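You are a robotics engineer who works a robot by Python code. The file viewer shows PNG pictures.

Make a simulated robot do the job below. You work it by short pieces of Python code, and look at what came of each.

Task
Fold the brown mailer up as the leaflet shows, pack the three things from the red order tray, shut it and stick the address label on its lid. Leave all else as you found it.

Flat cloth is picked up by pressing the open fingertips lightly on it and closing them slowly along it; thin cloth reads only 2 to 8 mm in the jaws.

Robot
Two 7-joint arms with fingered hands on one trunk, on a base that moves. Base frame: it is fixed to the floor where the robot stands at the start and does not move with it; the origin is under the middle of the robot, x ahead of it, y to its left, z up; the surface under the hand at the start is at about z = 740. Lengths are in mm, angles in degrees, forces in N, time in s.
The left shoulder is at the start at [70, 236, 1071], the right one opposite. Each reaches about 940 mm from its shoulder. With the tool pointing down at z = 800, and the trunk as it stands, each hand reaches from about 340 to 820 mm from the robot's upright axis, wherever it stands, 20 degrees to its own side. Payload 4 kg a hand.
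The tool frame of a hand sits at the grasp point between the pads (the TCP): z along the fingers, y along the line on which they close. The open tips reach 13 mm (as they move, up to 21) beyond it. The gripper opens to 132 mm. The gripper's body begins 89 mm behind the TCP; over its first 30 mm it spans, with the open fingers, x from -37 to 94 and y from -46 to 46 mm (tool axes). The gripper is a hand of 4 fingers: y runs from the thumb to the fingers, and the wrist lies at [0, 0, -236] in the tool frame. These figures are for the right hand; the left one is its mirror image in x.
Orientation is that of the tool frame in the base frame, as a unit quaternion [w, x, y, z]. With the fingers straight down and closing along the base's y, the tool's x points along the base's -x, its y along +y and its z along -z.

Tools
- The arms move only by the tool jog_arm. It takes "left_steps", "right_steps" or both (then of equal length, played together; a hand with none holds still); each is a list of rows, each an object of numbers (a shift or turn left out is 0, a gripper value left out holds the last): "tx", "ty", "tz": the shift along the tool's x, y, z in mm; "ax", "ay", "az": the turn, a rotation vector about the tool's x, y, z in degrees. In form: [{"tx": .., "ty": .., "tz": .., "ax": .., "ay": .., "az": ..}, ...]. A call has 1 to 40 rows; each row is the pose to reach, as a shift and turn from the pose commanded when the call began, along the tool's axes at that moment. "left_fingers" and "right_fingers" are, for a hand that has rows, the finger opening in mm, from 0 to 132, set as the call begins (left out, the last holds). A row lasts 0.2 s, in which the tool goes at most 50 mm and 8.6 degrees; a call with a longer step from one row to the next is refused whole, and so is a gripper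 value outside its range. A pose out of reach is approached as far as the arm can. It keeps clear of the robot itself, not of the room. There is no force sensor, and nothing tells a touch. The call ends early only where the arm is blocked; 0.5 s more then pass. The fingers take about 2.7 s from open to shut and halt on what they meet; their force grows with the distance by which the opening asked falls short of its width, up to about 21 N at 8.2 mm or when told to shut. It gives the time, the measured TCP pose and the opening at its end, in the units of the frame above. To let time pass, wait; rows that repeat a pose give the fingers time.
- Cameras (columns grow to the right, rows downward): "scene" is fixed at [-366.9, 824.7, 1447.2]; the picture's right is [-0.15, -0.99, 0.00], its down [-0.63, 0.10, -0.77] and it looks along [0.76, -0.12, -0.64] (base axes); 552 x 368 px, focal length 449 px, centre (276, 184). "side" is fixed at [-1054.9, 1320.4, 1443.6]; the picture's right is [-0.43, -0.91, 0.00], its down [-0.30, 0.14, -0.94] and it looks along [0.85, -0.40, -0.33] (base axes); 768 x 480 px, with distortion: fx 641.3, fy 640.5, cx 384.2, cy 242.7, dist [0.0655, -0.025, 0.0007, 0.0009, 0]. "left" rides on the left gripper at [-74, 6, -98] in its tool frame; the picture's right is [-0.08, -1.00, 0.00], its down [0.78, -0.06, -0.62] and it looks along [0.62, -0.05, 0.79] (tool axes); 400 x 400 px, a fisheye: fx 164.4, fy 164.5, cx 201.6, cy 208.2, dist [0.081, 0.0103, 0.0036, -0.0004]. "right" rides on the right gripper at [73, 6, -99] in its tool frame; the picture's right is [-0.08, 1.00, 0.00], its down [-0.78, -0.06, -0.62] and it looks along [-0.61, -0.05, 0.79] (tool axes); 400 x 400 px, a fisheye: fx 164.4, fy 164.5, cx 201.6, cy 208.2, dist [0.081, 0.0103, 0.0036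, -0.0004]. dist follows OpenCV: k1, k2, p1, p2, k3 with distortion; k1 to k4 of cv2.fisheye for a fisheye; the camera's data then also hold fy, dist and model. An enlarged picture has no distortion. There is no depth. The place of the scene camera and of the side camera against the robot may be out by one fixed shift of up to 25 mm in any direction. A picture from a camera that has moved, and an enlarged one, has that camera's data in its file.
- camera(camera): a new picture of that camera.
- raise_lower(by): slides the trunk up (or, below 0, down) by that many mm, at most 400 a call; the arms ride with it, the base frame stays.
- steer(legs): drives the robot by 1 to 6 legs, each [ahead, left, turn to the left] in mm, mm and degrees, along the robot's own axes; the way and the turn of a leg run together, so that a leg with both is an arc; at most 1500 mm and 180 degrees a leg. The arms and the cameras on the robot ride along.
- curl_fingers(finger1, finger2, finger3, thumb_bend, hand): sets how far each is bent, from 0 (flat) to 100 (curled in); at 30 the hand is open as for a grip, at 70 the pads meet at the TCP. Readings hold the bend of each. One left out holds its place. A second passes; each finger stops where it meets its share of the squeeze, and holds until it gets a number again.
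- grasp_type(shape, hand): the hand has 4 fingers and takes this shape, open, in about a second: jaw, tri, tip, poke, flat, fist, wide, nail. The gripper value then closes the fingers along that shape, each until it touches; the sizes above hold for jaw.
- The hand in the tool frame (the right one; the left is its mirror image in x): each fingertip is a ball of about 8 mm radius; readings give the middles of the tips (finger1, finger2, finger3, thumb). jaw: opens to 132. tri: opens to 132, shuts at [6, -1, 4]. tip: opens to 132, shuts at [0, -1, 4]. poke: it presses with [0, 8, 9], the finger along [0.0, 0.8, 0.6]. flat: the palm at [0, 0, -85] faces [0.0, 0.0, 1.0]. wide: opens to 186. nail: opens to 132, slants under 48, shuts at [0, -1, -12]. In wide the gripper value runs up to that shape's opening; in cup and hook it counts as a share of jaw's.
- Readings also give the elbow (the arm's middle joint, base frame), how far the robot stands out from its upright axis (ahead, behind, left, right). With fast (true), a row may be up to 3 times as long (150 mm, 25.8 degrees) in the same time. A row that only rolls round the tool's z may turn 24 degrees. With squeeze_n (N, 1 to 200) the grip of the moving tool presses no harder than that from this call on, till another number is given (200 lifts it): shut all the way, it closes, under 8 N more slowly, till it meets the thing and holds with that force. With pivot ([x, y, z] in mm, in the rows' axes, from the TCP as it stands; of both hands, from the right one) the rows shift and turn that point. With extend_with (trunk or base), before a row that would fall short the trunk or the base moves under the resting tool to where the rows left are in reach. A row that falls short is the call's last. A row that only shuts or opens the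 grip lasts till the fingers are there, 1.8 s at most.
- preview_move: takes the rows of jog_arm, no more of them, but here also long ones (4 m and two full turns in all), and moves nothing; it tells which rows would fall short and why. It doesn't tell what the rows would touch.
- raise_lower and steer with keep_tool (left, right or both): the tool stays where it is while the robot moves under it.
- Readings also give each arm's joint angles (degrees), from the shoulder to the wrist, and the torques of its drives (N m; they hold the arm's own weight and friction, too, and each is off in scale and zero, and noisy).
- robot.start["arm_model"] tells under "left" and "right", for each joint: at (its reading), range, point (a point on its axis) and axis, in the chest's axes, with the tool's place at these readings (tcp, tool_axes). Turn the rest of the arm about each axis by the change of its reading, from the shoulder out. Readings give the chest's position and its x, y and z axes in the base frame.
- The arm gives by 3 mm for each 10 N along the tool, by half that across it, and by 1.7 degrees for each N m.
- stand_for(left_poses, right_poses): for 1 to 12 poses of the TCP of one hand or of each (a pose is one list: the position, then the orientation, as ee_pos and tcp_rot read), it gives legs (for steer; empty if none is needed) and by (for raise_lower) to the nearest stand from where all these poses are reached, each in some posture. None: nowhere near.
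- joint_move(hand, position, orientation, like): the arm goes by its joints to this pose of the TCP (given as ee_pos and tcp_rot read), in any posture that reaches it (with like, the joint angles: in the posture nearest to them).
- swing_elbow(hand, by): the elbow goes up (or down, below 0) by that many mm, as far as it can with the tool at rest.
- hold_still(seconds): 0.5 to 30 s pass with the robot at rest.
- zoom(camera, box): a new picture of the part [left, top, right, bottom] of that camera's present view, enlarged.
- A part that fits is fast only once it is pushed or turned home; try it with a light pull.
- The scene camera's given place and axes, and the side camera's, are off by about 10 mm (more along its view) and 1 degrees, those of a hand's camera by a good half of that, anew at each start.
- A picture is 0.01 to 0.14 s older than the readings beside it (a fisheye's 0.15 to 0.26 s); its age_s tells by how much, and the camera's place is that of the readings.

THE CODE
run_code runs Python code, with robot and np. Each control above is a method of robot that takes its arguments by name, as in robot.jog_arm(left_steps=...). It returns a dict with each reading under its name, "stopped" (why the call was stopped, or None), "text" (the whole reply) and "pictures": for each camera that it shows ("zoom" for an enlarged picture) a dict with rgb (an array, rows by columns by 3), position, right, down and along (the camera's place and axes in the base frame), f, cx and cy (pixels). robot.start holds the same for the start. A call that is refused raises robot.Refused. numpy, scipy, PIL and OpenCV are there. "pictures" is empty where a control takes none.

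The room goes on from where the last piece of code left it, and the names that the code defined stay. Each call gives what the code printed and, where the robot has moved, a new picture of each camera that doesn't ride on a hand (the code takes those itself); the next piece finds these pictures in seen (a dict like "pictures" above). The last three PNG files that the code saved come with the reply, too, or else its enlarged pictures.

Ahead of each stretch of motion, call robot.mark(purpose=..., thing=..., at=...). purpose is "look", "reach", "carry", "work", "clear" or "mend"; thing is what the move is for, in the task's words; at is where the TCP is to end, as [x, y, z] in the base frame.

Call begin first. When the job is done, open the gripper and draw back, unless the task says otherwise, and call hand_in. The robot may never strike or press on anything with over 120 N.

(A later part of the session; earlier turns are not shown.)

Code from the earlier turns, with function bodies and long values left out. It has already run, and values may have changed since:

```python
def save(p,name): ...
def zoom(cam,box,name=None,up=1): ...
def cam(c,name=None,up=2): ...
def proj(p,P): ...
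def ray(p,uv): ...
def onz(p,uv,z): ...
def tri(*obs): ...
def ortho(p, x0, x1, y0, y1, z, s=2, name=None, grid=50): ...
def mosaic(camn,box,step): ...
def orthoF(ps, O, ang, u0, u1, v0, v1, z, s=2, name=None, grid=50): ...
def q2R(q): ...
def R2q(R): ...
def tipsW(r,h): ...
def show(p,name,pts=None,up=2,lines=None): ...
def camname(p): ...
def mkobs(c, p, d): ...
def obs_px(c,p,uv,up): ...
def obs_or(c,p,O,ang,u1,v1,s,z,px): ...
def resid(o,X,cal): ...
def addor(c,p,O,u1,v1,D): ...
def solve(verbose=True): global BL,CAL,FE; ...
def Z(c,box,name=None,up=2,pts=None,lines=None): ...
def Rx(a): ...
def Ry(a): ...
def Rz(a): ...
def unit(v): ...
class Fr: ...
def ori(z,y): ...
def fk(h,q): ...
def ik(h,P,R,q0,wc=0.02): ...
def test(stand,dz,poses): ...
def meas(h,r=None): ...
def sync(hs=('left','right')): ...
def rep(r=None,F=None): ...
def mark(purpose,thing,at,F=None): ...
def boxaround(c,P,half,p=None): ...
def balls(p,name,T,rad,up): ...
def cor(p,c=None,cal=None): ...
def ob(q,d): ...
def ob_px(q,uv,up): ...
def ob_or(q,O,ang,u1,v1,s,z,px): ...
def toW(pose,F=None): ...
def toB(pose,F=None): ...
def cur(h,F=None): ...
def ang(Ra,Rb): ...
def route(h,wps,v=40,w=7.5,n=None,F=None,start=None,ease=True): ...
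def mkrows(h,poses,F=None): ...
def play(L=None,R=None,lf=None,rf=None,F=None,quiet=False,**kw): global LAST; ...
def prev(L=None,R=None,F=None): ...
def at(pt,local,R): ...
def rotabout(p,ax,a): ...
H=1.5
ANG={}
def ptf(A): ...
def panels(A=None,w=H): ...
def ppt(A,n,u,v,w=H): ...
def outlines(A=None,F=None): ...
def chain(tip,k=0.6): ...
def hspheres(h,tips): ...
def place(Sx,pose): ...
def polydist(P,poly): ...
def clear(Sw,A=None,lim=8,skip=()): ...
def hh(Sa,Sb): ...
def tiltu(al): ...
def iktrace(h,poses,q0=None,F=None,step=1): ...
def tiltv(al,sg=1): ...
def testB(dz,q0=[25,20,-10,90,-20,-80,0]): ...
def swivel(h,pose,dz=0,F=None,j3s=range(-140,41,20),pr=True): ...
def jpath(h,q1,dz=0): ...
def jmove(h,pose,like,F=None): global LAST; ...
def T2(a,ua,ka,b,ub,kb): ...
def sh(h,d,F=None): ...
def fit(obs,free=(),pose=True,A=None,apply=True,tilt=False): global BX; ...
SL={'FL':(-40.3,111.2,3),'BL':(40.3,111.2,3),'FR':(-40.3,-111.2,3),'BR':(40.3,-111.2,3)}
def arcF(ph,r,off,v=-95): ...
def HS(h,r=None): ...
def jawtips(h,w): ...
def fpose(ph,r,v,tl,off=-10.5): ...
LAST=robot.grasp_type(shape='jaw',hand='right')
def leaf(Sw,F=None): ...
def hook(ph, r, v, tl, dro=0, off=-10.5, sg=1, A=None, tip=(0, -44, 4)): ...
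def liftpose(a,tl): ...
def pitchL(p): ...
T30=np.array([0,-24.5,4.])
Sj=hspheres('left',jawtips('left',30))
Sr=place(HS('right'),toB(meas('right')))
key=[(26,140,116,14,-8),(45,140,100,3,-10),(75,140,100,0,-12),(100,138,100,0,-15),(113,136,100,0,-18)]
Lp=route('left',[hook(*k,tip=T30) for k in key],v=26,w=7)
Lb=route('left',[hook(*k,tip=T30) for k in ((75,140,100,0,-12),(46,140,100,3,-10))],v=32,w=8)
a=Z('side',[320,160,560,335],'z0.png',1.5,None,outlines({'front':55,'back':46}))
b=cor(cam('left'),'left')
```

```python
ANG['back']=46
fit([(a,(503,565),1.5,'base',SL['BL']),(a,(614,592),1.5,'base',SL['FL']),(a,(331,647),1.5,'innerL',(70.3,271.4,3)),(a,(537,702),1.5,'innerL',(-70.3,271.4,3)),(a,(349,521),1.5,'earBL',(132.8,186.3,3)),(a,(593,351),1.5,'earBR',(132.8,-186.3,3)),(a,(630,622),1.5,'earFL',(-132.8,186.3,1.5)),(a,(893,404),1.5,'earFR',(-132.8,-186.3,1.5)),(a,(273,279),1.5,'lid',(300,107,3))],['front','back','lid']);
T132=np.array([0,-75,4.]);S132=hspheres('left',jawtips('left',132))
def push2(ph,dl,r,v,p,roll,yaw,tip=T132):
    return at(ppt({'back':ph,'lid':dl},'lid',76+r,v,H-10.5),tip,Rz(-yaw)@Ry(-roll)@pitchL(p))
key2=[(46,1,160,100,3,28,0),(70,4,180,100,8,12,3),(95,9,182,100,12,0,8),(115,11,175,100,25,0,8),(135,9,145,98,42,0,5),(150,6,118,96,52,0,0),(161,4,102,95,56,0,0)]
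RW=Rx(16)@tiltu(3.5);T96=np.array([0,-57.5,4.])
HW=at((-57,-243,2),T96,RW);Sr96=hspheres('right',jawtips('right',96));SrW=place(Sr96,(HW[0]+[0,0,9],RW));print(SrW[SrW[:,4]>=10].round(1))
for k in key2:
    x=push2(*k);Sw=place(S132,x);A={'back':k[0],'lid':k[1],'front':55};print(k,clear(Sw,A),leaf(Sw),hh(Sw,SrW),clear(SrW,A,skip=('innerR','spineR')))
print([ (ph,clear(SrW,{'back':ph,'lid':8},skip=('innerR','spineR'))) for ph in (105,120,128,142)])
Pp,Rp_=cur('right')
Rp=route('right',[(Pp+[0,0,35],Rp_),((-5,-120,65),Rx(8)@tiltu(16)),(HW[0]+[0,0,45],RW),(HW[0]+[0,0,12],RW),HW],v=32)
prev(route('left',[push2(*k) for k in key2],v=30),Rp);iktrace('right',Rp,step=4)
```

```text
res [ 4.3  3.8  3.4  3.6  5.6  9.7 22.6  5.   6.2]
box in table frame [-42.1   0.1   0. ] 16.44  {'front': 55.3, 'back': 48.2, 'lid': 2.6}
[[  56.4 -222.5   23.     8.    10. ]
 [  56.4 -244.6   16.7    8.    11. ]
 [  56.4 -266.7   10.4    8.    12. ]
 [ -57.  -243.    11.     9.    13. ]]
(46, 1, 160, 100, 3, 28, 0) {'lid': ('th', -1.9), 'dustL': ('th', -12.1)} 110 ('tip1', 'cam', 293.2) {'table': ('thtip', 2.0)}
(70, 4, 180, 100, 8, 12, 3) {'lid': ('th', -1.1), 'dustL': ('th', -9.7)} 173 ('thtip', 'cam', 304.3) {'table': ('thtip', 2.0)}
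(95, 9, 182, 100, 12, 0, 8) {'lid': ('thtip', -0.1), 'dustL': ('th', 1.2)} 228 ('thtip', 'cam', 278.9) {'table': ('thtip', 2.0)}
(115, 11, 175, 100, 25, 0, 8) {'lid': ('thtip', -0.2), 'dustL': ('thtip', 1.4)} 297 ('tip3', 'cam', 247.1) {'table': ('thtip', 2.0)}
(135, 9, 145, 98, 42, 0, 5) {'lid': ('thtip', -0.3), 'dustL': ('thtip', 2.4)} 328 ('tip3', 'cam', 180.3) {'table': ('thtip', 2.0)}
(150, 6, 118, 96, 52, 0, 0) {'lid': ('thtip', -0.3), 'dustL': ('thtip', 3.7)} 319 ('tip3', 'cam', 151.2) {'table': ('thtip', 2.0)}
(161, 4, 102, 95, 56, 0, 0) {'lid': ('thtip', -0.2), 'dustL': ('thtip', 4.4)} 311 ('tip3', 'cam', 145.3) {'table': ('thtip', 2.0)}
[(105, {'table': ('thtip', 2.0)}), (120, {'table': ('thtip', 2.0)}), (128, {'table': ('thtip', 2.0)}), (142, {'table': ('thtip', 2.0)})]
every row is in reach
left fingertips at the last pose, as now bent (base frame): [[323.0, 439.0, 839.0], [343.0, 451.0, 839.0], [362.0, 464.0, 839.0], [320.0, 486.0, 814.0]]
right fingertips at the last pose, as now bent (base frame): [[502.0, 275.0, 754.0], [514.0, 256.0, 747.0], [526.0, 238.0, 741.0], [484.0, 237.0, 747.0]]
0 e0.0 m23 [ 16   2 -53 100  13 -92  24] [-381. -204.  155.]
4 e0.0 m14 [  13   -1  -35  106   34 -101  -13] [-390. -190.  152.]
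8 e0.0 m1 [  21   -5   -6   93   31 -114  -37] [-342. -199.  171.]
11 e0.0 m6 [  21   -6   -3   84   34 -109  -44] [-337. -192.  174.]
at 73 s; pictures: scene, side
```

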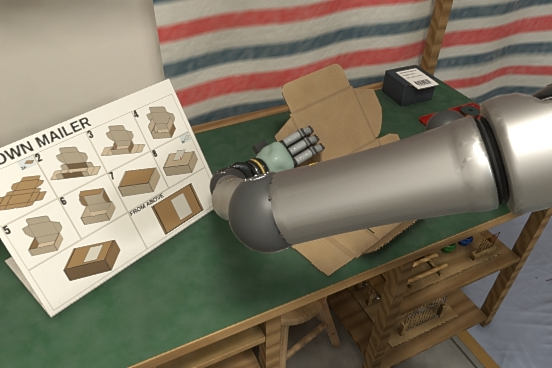

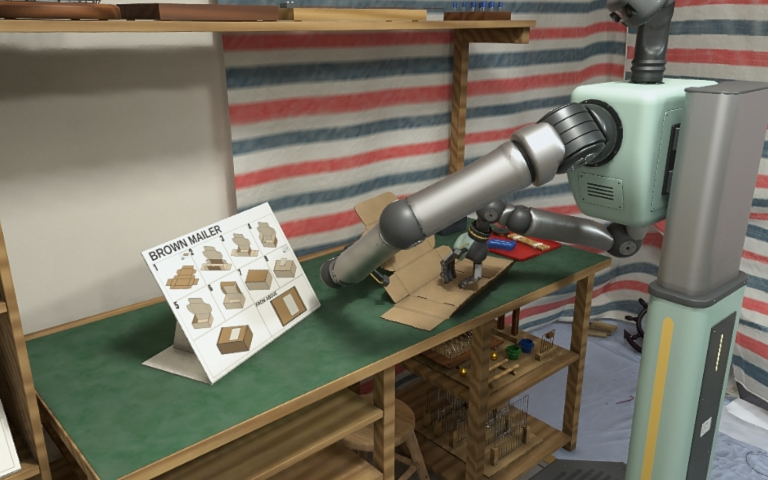

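```python
fit([(a,(503,565),1.5,'base',SL['BL']),(a,(614,592),1.5,'base',SL['FL']),(a,(331,647),1.5,'innerL',(70.3,271.4,3)),(a,(537,702),1.5,'innerL',(-70.3,271.4,3)),(a,(349,521),1.5,'earBL',(132.8,186.3,3)),(a,(593,351),1.5,'earBR',(145.5,-162,3)),(a,(893,404),1.5,'earFR',(-132.8,-186.3,1.5)),(a,(273,279),1.5,'lid',(300,107,3))],['front','back','lid']);
key2[0]=(47,1,160,100,0,26,8);key2[1]=(70,4,180,100,4,10,10)
HW=at((-56,-239,1),T96,RW)
Pp,Rp_=cur('right')
Rp=route('right',[(Pp+[0,0,35],Rp_),((-5,-120,60),Rx(8)@tiltu(16)),(HW[0]+[-4,6,40],Rx(14)@tiltu(8)),(HW[0]+[0,0,12],RW),HW],v=30)
Lp=route('left',[push2(*key2[0])],n=11,ease=False)
print(len(Rp))
mark('reach','brown mailer, right wing',HW[0])
play(Lp,Rp,lf=132,rf=96);print(LAST['right_fingertips'],LAST['right_joint torques'])
a=Z('side',[320,160,560,335],'z0.png',1.5,None,outlines());b=cor(cam('right'),'right');show(b,'z1.png',None,2,outlines());
```

```text
res [1.4 1.7 0.7 1.1 0.1 0.2 0.4 3.5]
box in table frame [-44.5  -6.2   0. ] 15.55  {'front': 59.6, 'back': 48.7, 'lid': -1.5}
12
left tcp [159.2 108.7 179.8] err [-0.6  0.2 -0.1] [-0.1 -0.2 -0.1] w 131.8 q [ 56  52 -85  64   3  72  36] elb [-94. 468. 358.]
   tips [[105.1, 110.3, 236.2], [126.8, 107.4, 246.0], [146.1, 105.4, 256.4], [191.1, 99.5, 111.6]]
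right tcp [   1.6 -241.3   18.4] err [ 0.5 -0.2 10.2] [-0.2  0.  -0. ] w 93.8 q [  19   -9    5   89   18 -110  -34] elb [-334. -161.  176.]
   tips [[57.8, -218.8, 21.8], [57.7, -240.5, 16.4], [57.7, -262.7, 10.7], [-56.6, -239.1, 12.4]]
[[22.6, 55.9, 6.3], [0.2, 55.8, 5.6], [-22.7, 55.9, 5.0], [0.4, -58.5, 2.8]] [5.42, 2.06, -0.95, 1.03, 0.05, 1.37, -0.06]
at 76 s; pictures: scene, side, z0.png, z1.png
```

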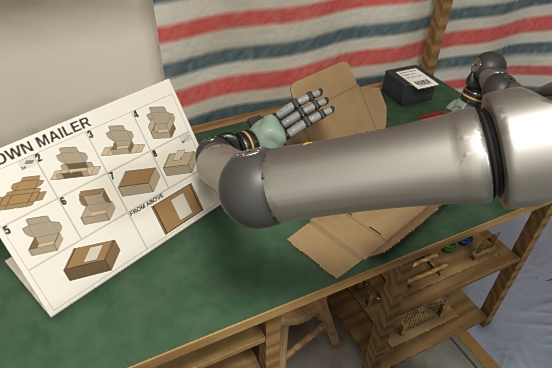

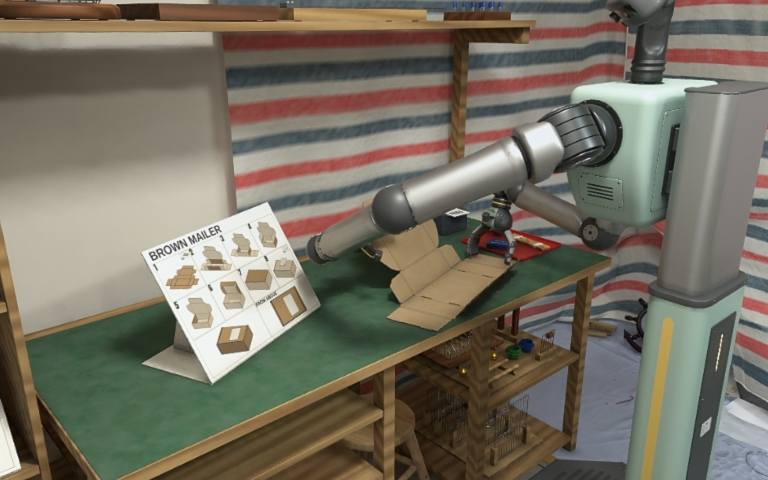

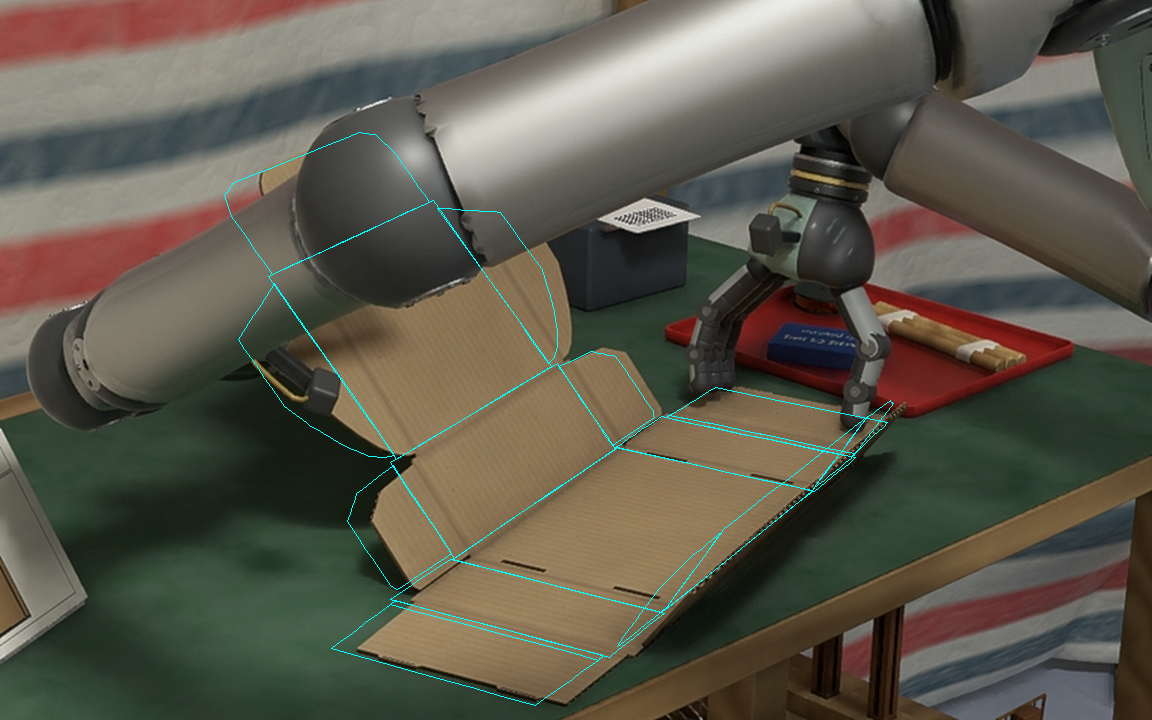

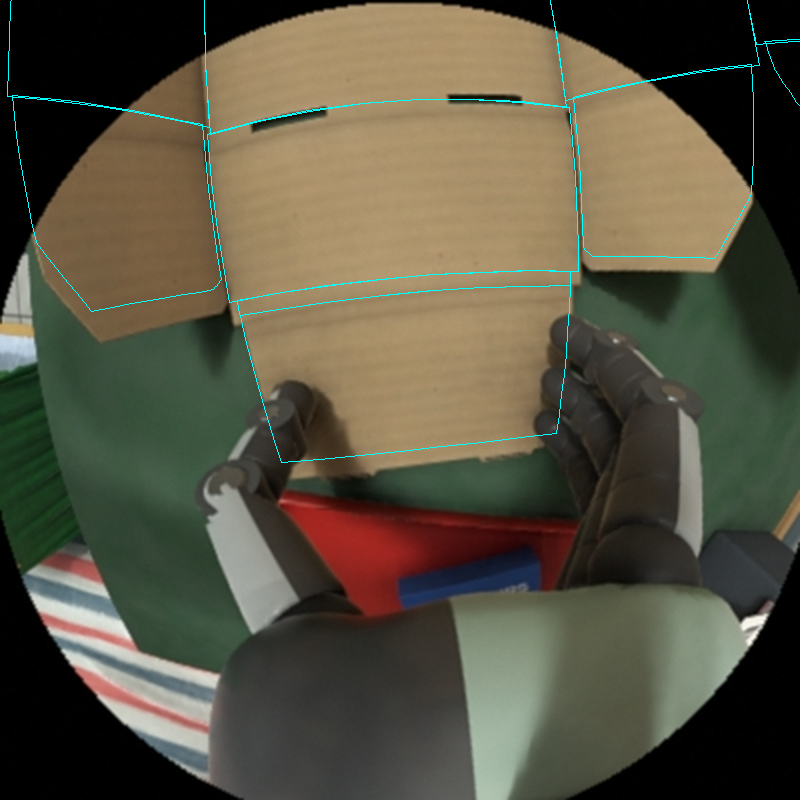

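```python
fit([(a,(523,566),1.5,'base',SL['BL']),(a,(635,592),1.5,'base',SL['FL']),(a,(357,650),1.5,'innerL',(70.3,271.4,3)),(a,(565,701),1.5,'innerL',(-70.3,271.4,3)),(a,(371,517),1.5,'earBL',(132.8,186.3,3)),(a,(625,349),1.5,'earBR',(132.8,-186.3,3)),(a,(906,404),1.5,'earFR',(-132.8,-186.3,1.5)),(b,(289,119),2,'base',SL['FR']),(b,(485,99),2,'base',SL['BR']),(b,(100,342),2,'earFR',(-132.8,-186.3,3)),(b,(714,271),2,'earBR',(132.8,-186.3,3))],['front','back']);ANG['lid']=0
Lp=route('left',[push2(*k) for k in key2[1:]],v=26,w=7);print(len(Lp))
mark('work','brown mailer, back wall',Lp[-1][0])
play(Lp,route('right',[sh('right',(0,0,-2))],n=2));print(LAST['left_joint torques'])
A={'back':161,'lid':4,'front':55}
a=Z('side',[350,190,570,335],'z0.png',1.5,None,outlines(A));b=cor(cam('right'),'right');show(b,'z1.png',None,2,outlines(A));
```

```text
res [1.  0.3 1.4 0.6 1.9 1.3 0.8 0.9 0.5 1.3 0.1]
box in table frame [-47.3 -15.2   0. ] 17.35  {'front': 53.1, 'back': 54.1}
16
left tcp [-23.3  35.  100.6] err [-5.  -0.1 12.3] [2.7 0.8 0.9] w 130.2 q [ 74  53 -93 120 -49 -11  77] elb [-52. 474. 418.]
   tips [[-45.1, -32.1, 134.2], [-21.2, -30.8, 133.6], [0.8, -30.8, 134.3], [-25.5, 94.3, 58.4]]
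right tcp [  -3.3 -233.6   18.7] err [-2.2 -0.5 12.5] [-0.1  0.4  0. ] w 96.4 q [  20   -9    5   88   18 -110  -34] elb [-331. -149.  176.]
   tips [[53.6, -212.8, 21.8], [52.7, -234.6, 16.3], [52.6, -256.9, 10.3], [-58.7, -229.5, 12.1]]
[12.89, 5.55, 0.55, -8.97, -1.68, -3.57, -1.14]
at 81 s; pictures: scene, side, z0.png, z1.png
```

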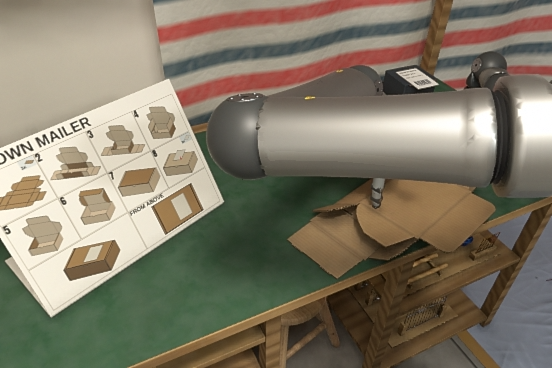

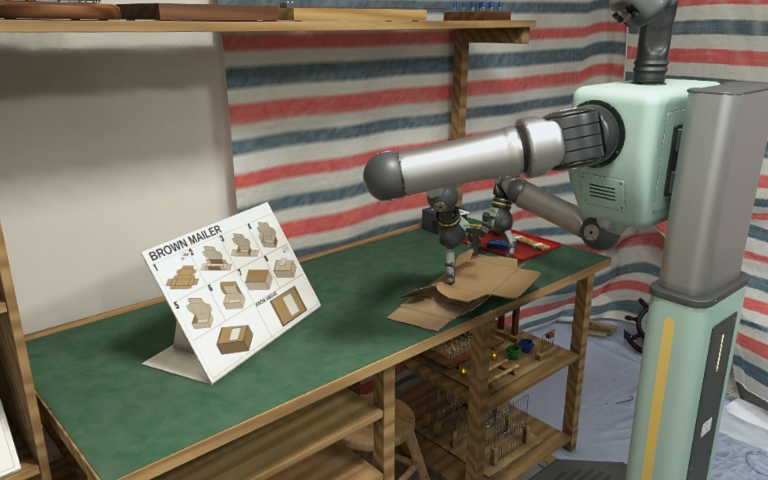

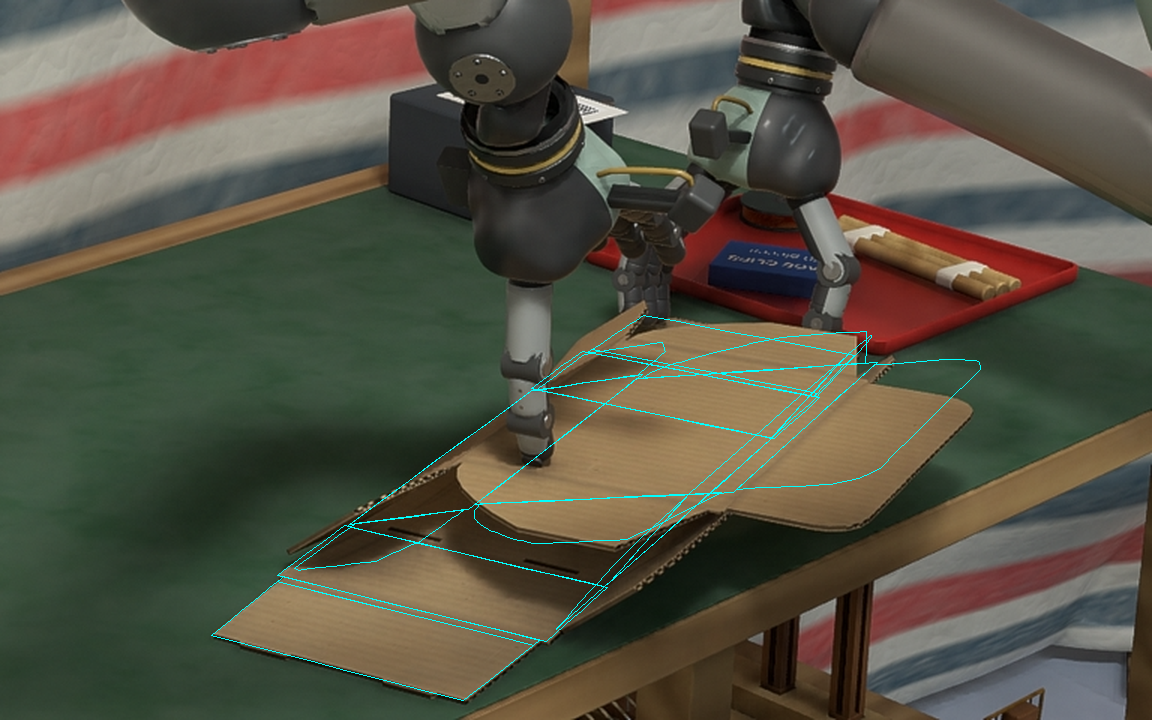

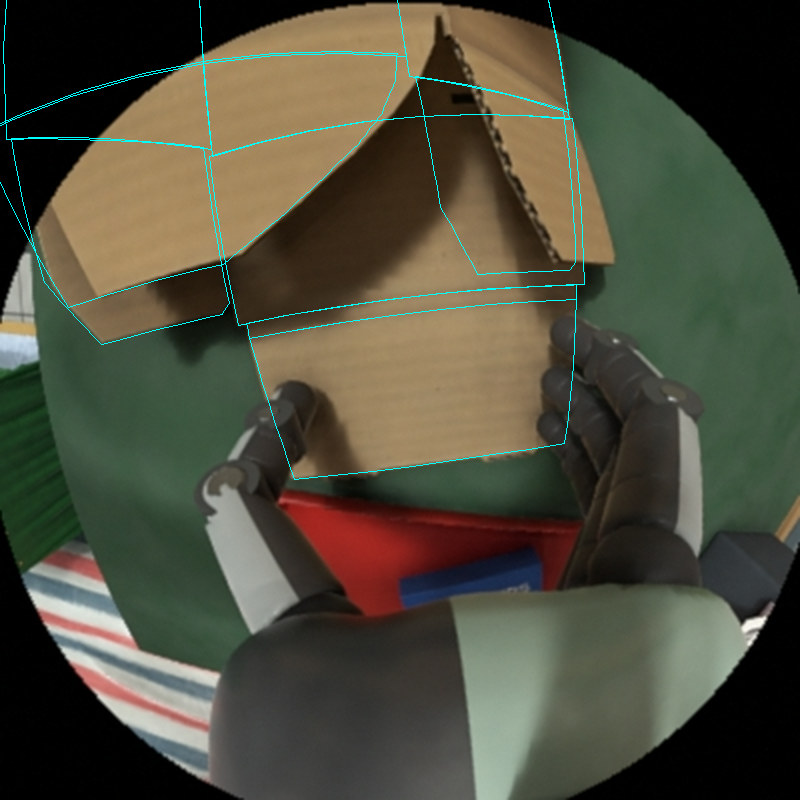

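```python
c=Z('scene',[285,165,505,285],'z2.png',2)
fit([(a,(212,633),1.5,'innerL',(70.3,271.4,3)),(a,(464,698),1.5,'innerL',(-70.3,271.4,3)),(a,(552,565),1.5,'base',SL['FL']),(a,(460,464),1.5,'back',(151,107,0)),(a,(618,545),1.5,'dustL',(270,172,0)),(a,(726,509),1.5,'lid',(300,107,0)),(a,(857,335),1.5,'dustR',(270,-172,0)),(b,(97,296),2,'dustR',(270,-172,1.5)),(b,(243,254),2,'dustR',(217,-172,1.5)),(b,(440,20),2,'back',(151,-115,1.5)),(b,(559,261),2,'earBR',(132.8,-186.3,1.5)),(b,(614,264),2,'earBR',(84,-186.3,0)),(a,(288,552),1.5,'earBL',(84,186.3,1.5)),(a,(645,304),1.5,'earBR',(132.8,-186.3,1.5))],['back','lid','earBR','earBL'],A={'back':135,'lid':35,'front':53,'earBR':-15,'earBL':-15})
show(a,'z0.png',None,1.5,outlines());show(b,'z1.png',None,2,outlines())
```

```text
res [1.2 1.3 1.5 1.2 0.4 1.  1.  1.7 1.5 4.4 2.6 2.6 0.4 4.8]
box in table frame [-48.5 -14.3   0. ] 17.56  {'back': 144.1, 'lid': 33.1, 'earBR': -11.0, 'earBL': -7.6}
at 83 s; pictures: z2.png, z0.png, z1.png
```

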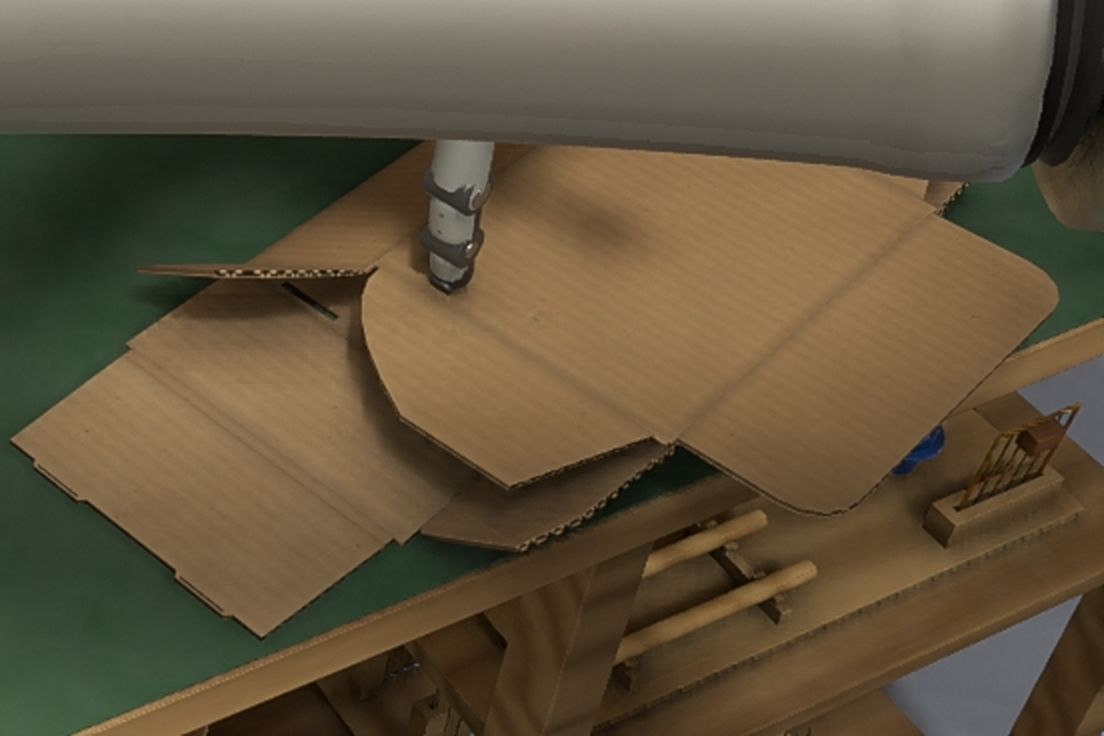

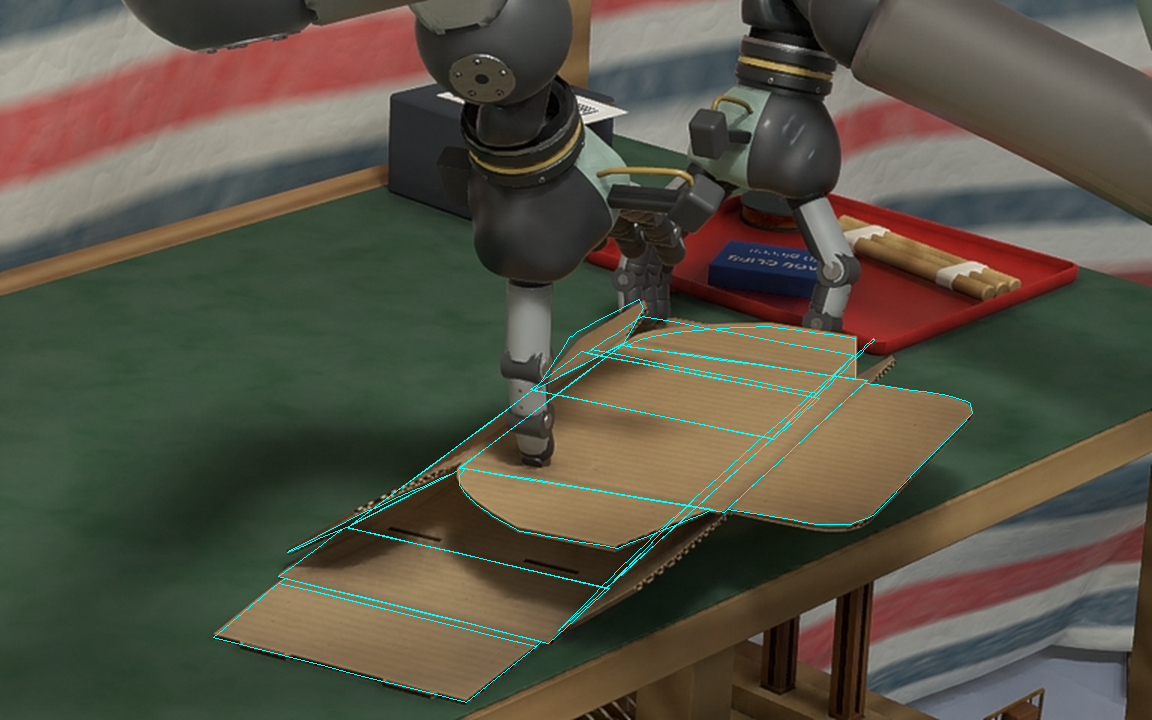

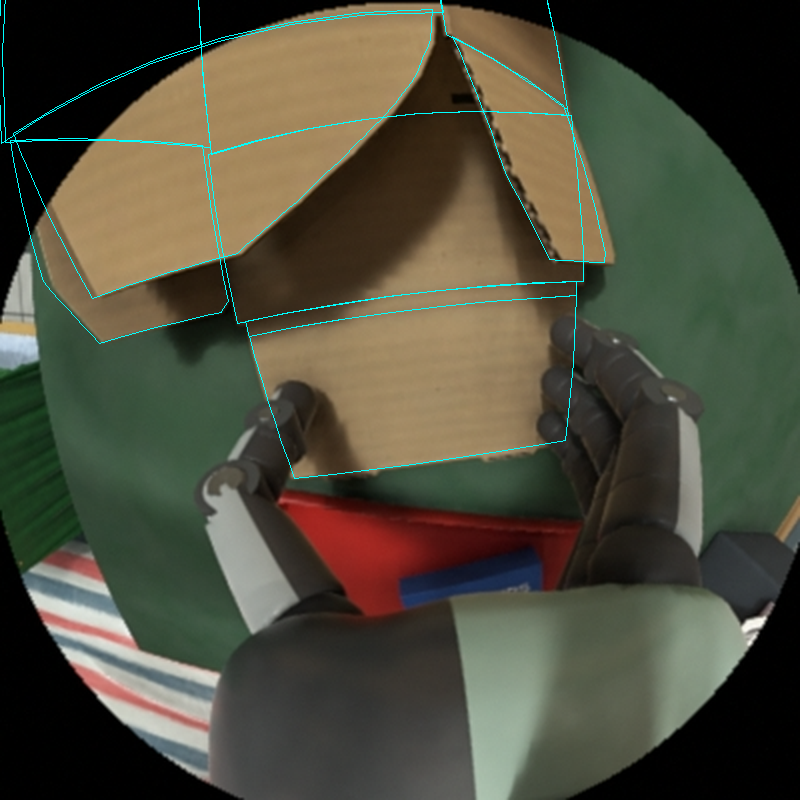

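```python
Lp=route('left',[push2(*k) for k in ((140,20,112,96,52,0,0),(120,18,130,100,42,0,4),(98,14,145,104,30,0,6),(76,10,150,112,20,0,8))],v=30,w=7)
mark('clear','brown mailer, back wall',Lp[-1][0])
play(Lp,None)
A={'back':80,'lid':10,'front':53}
a=Z('side',[340,160,560,335],'z0.png',1.5,None,outlines(A));b=cor(cam('right'),'right');show(b,'z1.png',None,2,outlines(A));d=cor(cam('left'),'left');show(d,'z2.png',None,2,outlines(A));
```

```text
left tcp [107.2  89.1 219.4] err [ 0.4 -1.2 -0.8] [ 0.3  0.  -0.1] w 131.0 q [ 68  66 -85  96 -25  42  54] elb [-101.  535.  430.]
   tips [[79.7, 61.2, 287.0], [103.4, 58.3, 286.2], [125.3, 55.6, 287.2], [110.3, 112.4, 147.2]]
right tcp [  -0.2 -233.8   18.3] err [ 0.9  0.6 12.1] [-0.3  0.1 -0. ] w 95.5 q [  20   -9    5   88   18 -110  -34] elb [-336. -150.  174.]
   tips [[56.8, -213.3, 21.6], [55.9, -235.0, 16.3], [55.8, -257.7, 10.2], [-57.6, -230.5, 10.9]]
at 86 s; pictures: scene, side, z0.png, z1.png, z2.png
```

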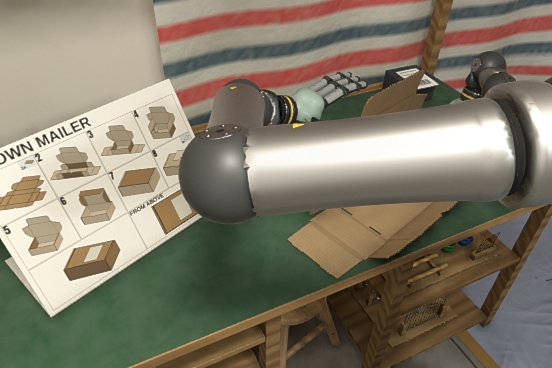

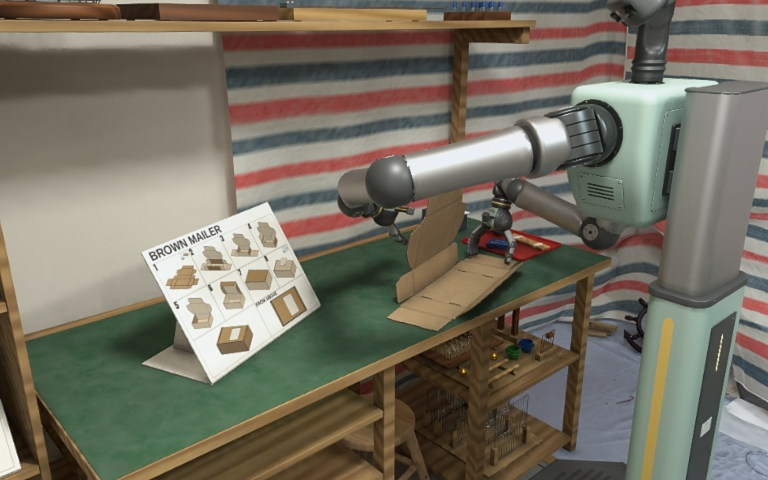

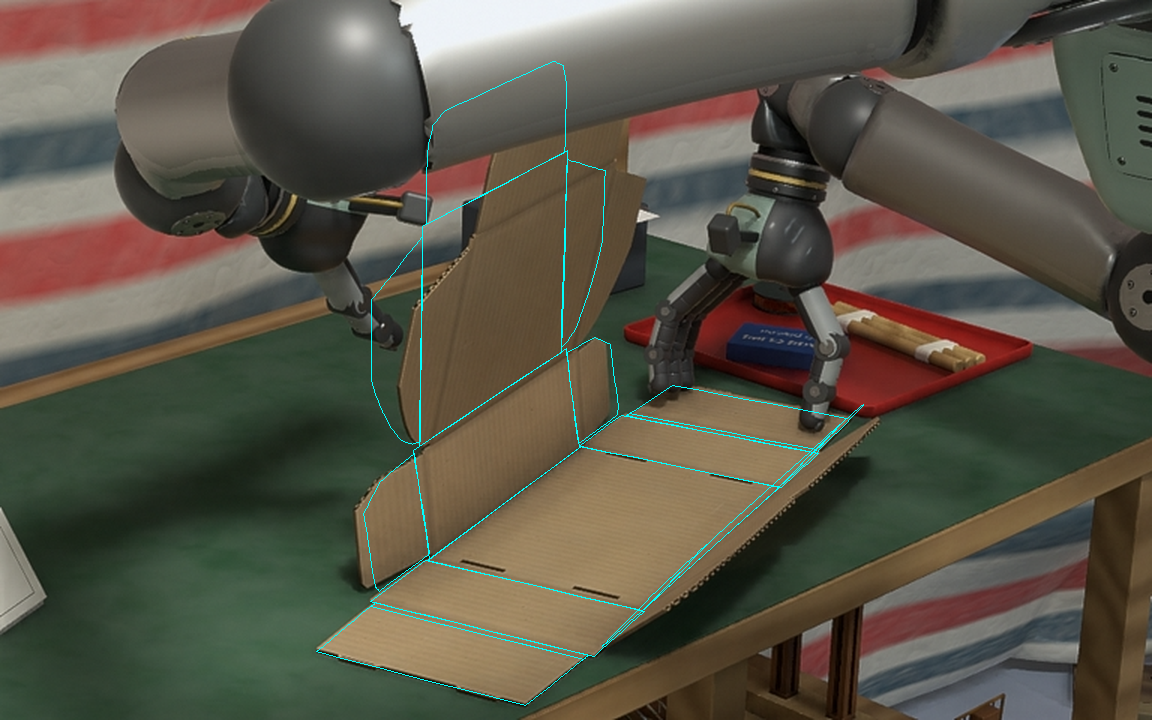

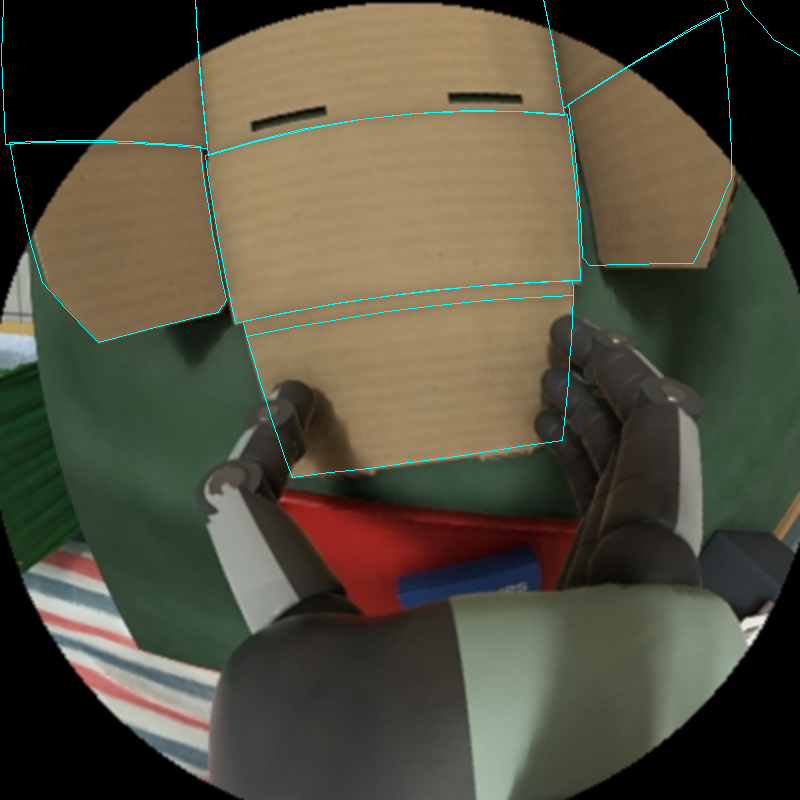

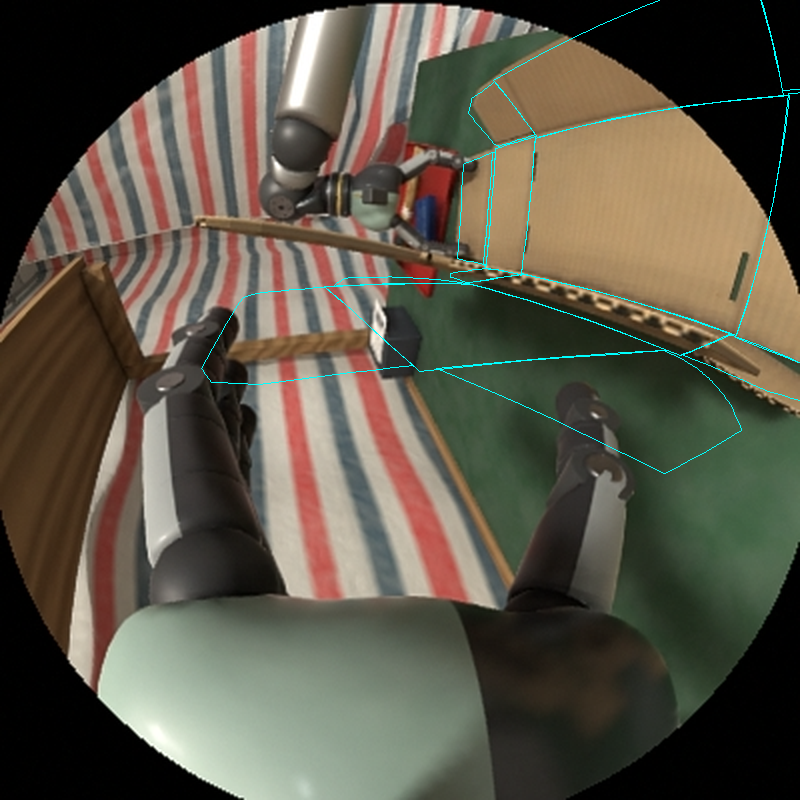

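```python
fit([(a,(482,566),1.5,'base',SL['BL']),(a,(596,592),1.5,'base',SL['FL']),(a,(316,649),1.5,'innerL',(70.3,271.4,3)),(a,(526,701),1.5,'innerL',(-70.3,271.4,3)),(b,(289,119),2,'base',SL['FR']),(b,(485,99),2,'base',SL['BR']),(a,(877,420),1.5,'earFR',(-132.8,-186.3,1.5)),(b,(99,342),2,'earFR',(-132.8,-186.3,3)),(a,(418,450),1.5,'back',(151,115,3)),(a,(568,349),1.5,'back',(151,-115,3)),(a,(645,177),1.5,'dustR',(270,-172,3)),(a,(474,235),1.5,'lid',(300,107,1.5)),(a,(357,510),1.5,'earBL',(132.8,186.3,1.5)),(a,(362,583),1.5,'earBL',(84,186.3,1.5)),(b,(707,267),2,'earBR',(132.8,-186.3,3)),(a,(416,307),1.5,'dustL',(270,172,1.5))],['front','back','lid','earBR','earBL','dustL'],A={'back':80,'lid':20,'front':45})
show(a,'z0.png',None,1.5,outlines())
```

```text
res [0.6 0.9 0.5 0.7 0.5 0.8 0.3 2.2 1.  2.7 1.9 2.7 1.8 1.3 0.4 2.4]
box in table frame [-47.5 -15.5   0. ] 17.53  {'front': 38.8, 'back': 82.1, 'lid': 20.5, 'earBR': -9.1, 'earBL': -7.1, 'dustL': 0.9}
at 86 s; pictures: z0.png
```

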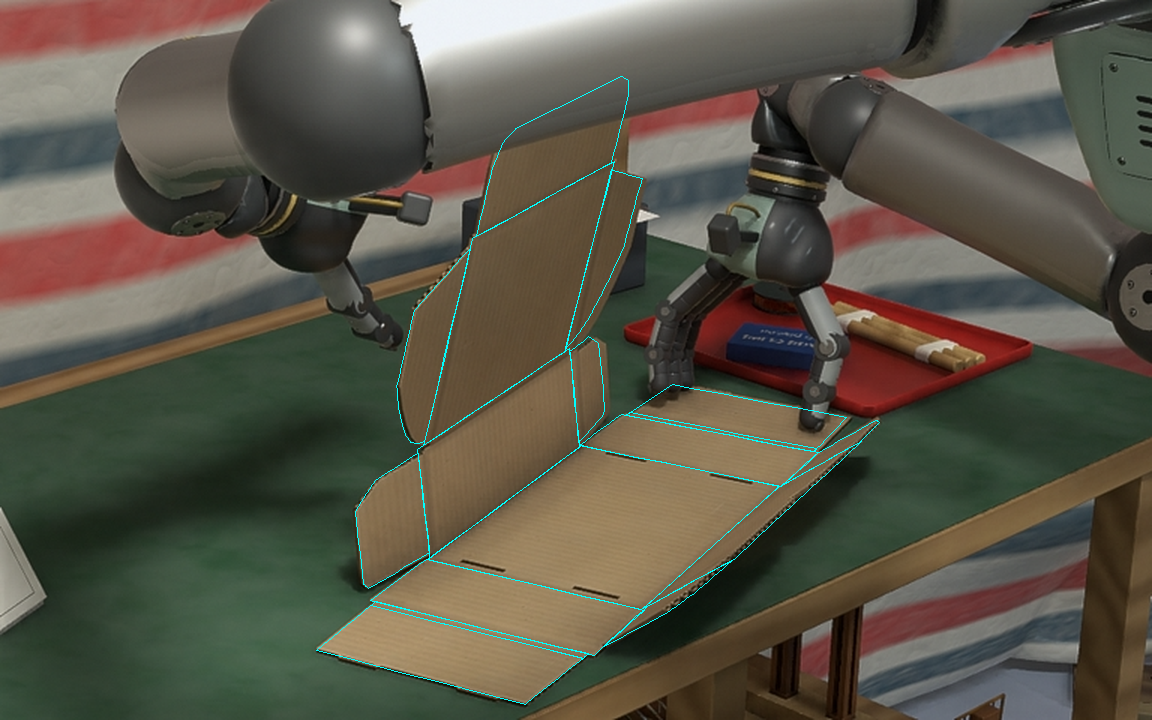

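```python
ANG['dustL']=0
def pushF(ph,r,v,p,roll,off=-10.5): return at(ppt({'front':ph},'front',-76-r,v,H+off),T132,Ry(-roll)@pitchL(p))
SrW=place(HS('right'),toB(meas('right')))
keyF=[(39,62,-25,52,34,-16),(60,62,-25,52,28,-12),(90,62,-25,54,15,-10.5),(115,60,-25,56,10,-10.5),(140,58,-25,58,10,-10.5)]
P0,R0=cur('left')
app=[(P0+[5,85,0],R0),at((-20,205,135),T132,Ry(-10)@pitchL(35)),at((-150,90,90),T132,Ry(-28)@pitchL(48)),at((-160,-15,40),T132,Ry(-34)@pitchL(52))]
La=route('left',app+[pushF(*keyF[0])],v=42)
print(len(La),[clear(place(S132,x),lim=5) for x in La],min(leaf(place(S132,x)) for x in La))
for k in keyF:
    x=pushF(*k);Sw=place(S132,x);A=dict(ANG,front=k[0]);print(k,clear(Sw,A),hh(Sw,SrW))
Lf=route('left',[pushF(*k) for k in keyF[1:]],v=18,start=La[-1])
prev(La+Lf);iktrace('left',La+Lf,step=5)
```

```text
18 [{}, {}, {}, {}, {}, {}, {}, {}, {}, {}, {}, {}, {}, {}, {}, {}, {}, {'front': ('th', 0.3)}] 185
(39, 62, -25, 52, 34, -16) {'front': ('th', 0.6)} ('tip3', 'th', 132.5)
(60, 62, -25, 52, 28, -12) {'front': ('th', 0.2)} ('tip3', 'cam', 118.3)
(90, 62, -25, 54, 15, -10.5) {'front': ('thtip', -0.1)} ('tip3', 'cam', 67.9)
(115, 60, -25, 56, 10, -10.5) {'front': ('thtip', -0.1)} ('tip3', 'cam', 36.3)
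(140, 58, -25, 58, 10, -10.5) {'front': ('thtip', -0.2)} ('tip3', 'cam', 21.8)
left hand would fall short: row 9, 10, 11, 12, 13, 14, 15, 16, 17, 18, 22 (row 9: joint 4 at its end (1 is at the shoulder); short by 7.0 mm and 1.0 degrees; another posture of the arm reaches the last pose; with extend_with the robot looks for a place from which the rows are in reach)
left fingertips at the last pose, as now bent (base frame): [[389.0, 266.0, 861.0], [408.0, 279.0, 865.0], [426.0, 292.0, 870.0], [346.0, 393.0, 789.0]]
0 e0.0 m47 [ 54  67 -66  92 -37  45  45] [-123.  533.  409.]
5 e0.0 m25 [ 19  89 -41 119 -24  28  48] [-215.  603.  476.]
10 e40.8 m0 [  91   78 -147  144    9  -19   25] [-161.  574.  470.]
15 e0.0 m9 [ -7  25 -71 135  48 -55 -63] [-341.  410.  167.]
20 e0.0 m12 [ 10  32 -60 132  -9 -66   0] [-235.  415.  190.]
25 e0.0 m24 [ 65  35 -87 120 -51 -33  80] [-35. 368. 370.]
27 e0.0 m28 [ 65  34 -87 116 -51 -32  78] [-34. 362. 368.]
at 86 s; pictures: scene, side
```

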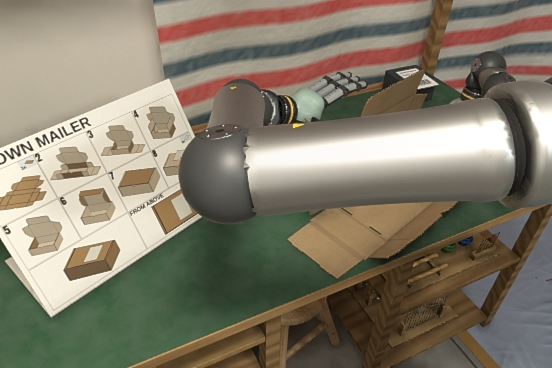

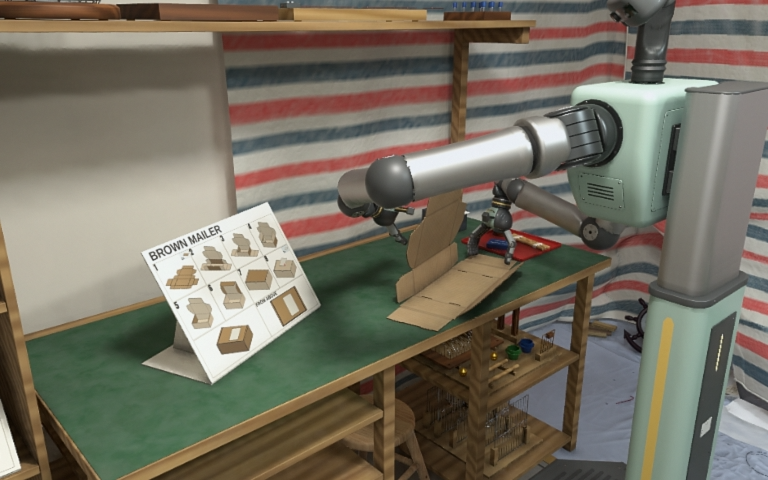

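```python
keyF[0]=(39,62,-30,52,30,-18);keyF[1]=(60,62,-28,52,26,-12.5)
app=[(P0+[5,85,0],R0),at((20,205,125),T132,Ry(-4)@pitchL(32)),at((-70,70,90),T132,Ry(-12)@pitchL(45)),at((-146,-15,72),T132,Ry(-22)@pitchL(52)),at((-153,-30,42),T132,Ry(-28)@pitchL(52))]
La=route('left',app+[pushF(*keyF[0])],v=42)
print(len(La),[clear(place(S132,x),lim=5) for x in La])
Lf=route('left',[pushF(*k) for k in keyF[1:]],v=18,start=La[-1])
prev(La+Lf);iktrace('left',La+Lf,step=5)
```

```text
17 [{}, {}, {}, {}, {}, {}, {}, {}, {}, {}, {}, {}, {}, {}, {}, {}, {'front': ('th', 0.8)}]
every row is in reach
left fingertips at the last pose, as now bent (base frame): [[389.0, 266.0, 861.0], [408.0, 279.0, 865.0], [426.0, 292.0, 870.0], [346.0, 393.0, 789.0]]
0 e0.0 m47 [ 54  67 -66  92 -37  45  45] [-123.  533.  409.]
5 e0.0 m24 [ 18  87 -41 120 -25  25  50] [-213.  602.  468.]
10 e0.0 m7 [ 33  62 -57 137 -41 -25  56] [-150.  529.  349.]
15 e0.0 m13 [  9  29 -78 131  36 -64 -36] [-253.  401.  178.]
20 e0.0 m14 [ 41  34 -71 130 -53 -56  64] [-99. 383. 272.]
25 e0.0 m28 [ 65  34 -87 116 -51 -32  78] [-34. 362. 368.]
at 86 s; pictures: scene, side
```

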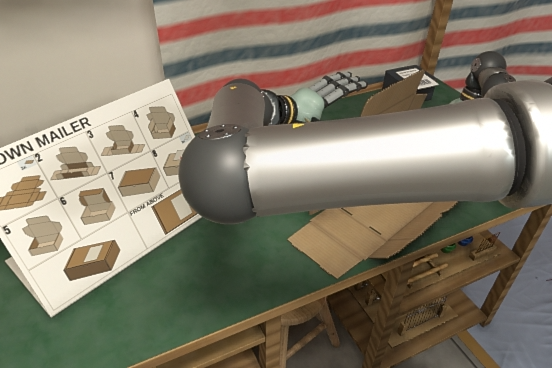

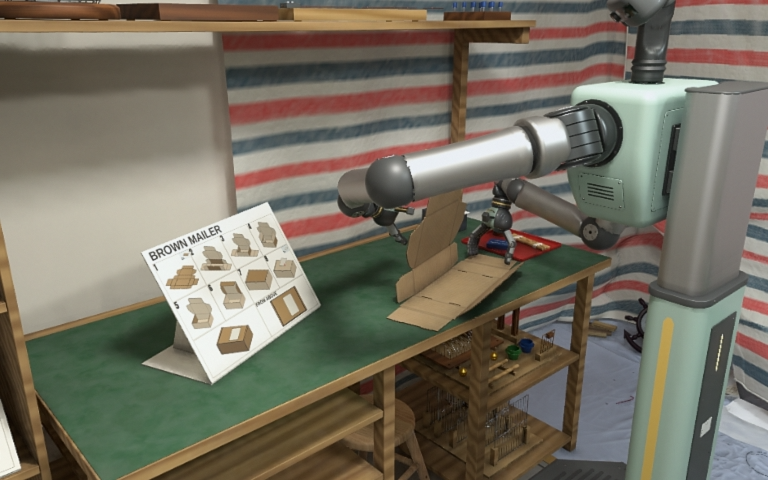

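```python
mark('reach','brown mailer, front wall',La[-1][0])
play(La,None,quiet=True)
mark('work','brown mailer, front wall',Lf[-1][0])
play(Lf+[Lf[-1]]*4,None);print(LAST['left_joint torques'],LAST['left_fingertips'])
A=dict(ANG,front=140)
a=Z('side',[350,190,570,335],'z0.png',1.5,None,outlines(A));b=cor(cam('right'),'right');show(b,'z1.png',None,2,outlines(A));
```

```text
left tcp [-47.9 -87.4  89.3] err [-2.1 -1.   0. ] [0.2 0.8 0.4] w 131.2 q [  81   30 -106  116  -42  -28   88] elb [ -3. 339. 431.]
   tips [[-75.9, -154.0, 119.1], [-52.3, -153.0, 122.6], [-30.7, -153.2, 127.1], [-41.6, -24.5, 47.3]]
right tcp [   0.3 -234.1   17.7] err [ 1.9 -1.2 11.5] [-0.3  0.3 -1. ] w 96.0 q [  20   -9    5   88   18 -110  -33] elb [-337. -149.  175.]
   tips [[57.6, -214.6, 20.8], [56.3, -236.3, 15.4], [56.5, -258.4, 10.1], [-56.3, -228.8, 11.0]]
[25.22, 2.55, 5.52, -0.8, 0.38, -1.24, -0.45] [[-23.3, 74.3, 6.2], [0.6, 73.4, 6.0], [22.6, 74.2, 5.3], [-0.1, -75.9, 3.0]]
at 94 s; pictures: scene, side, z0.png, z1.png
```

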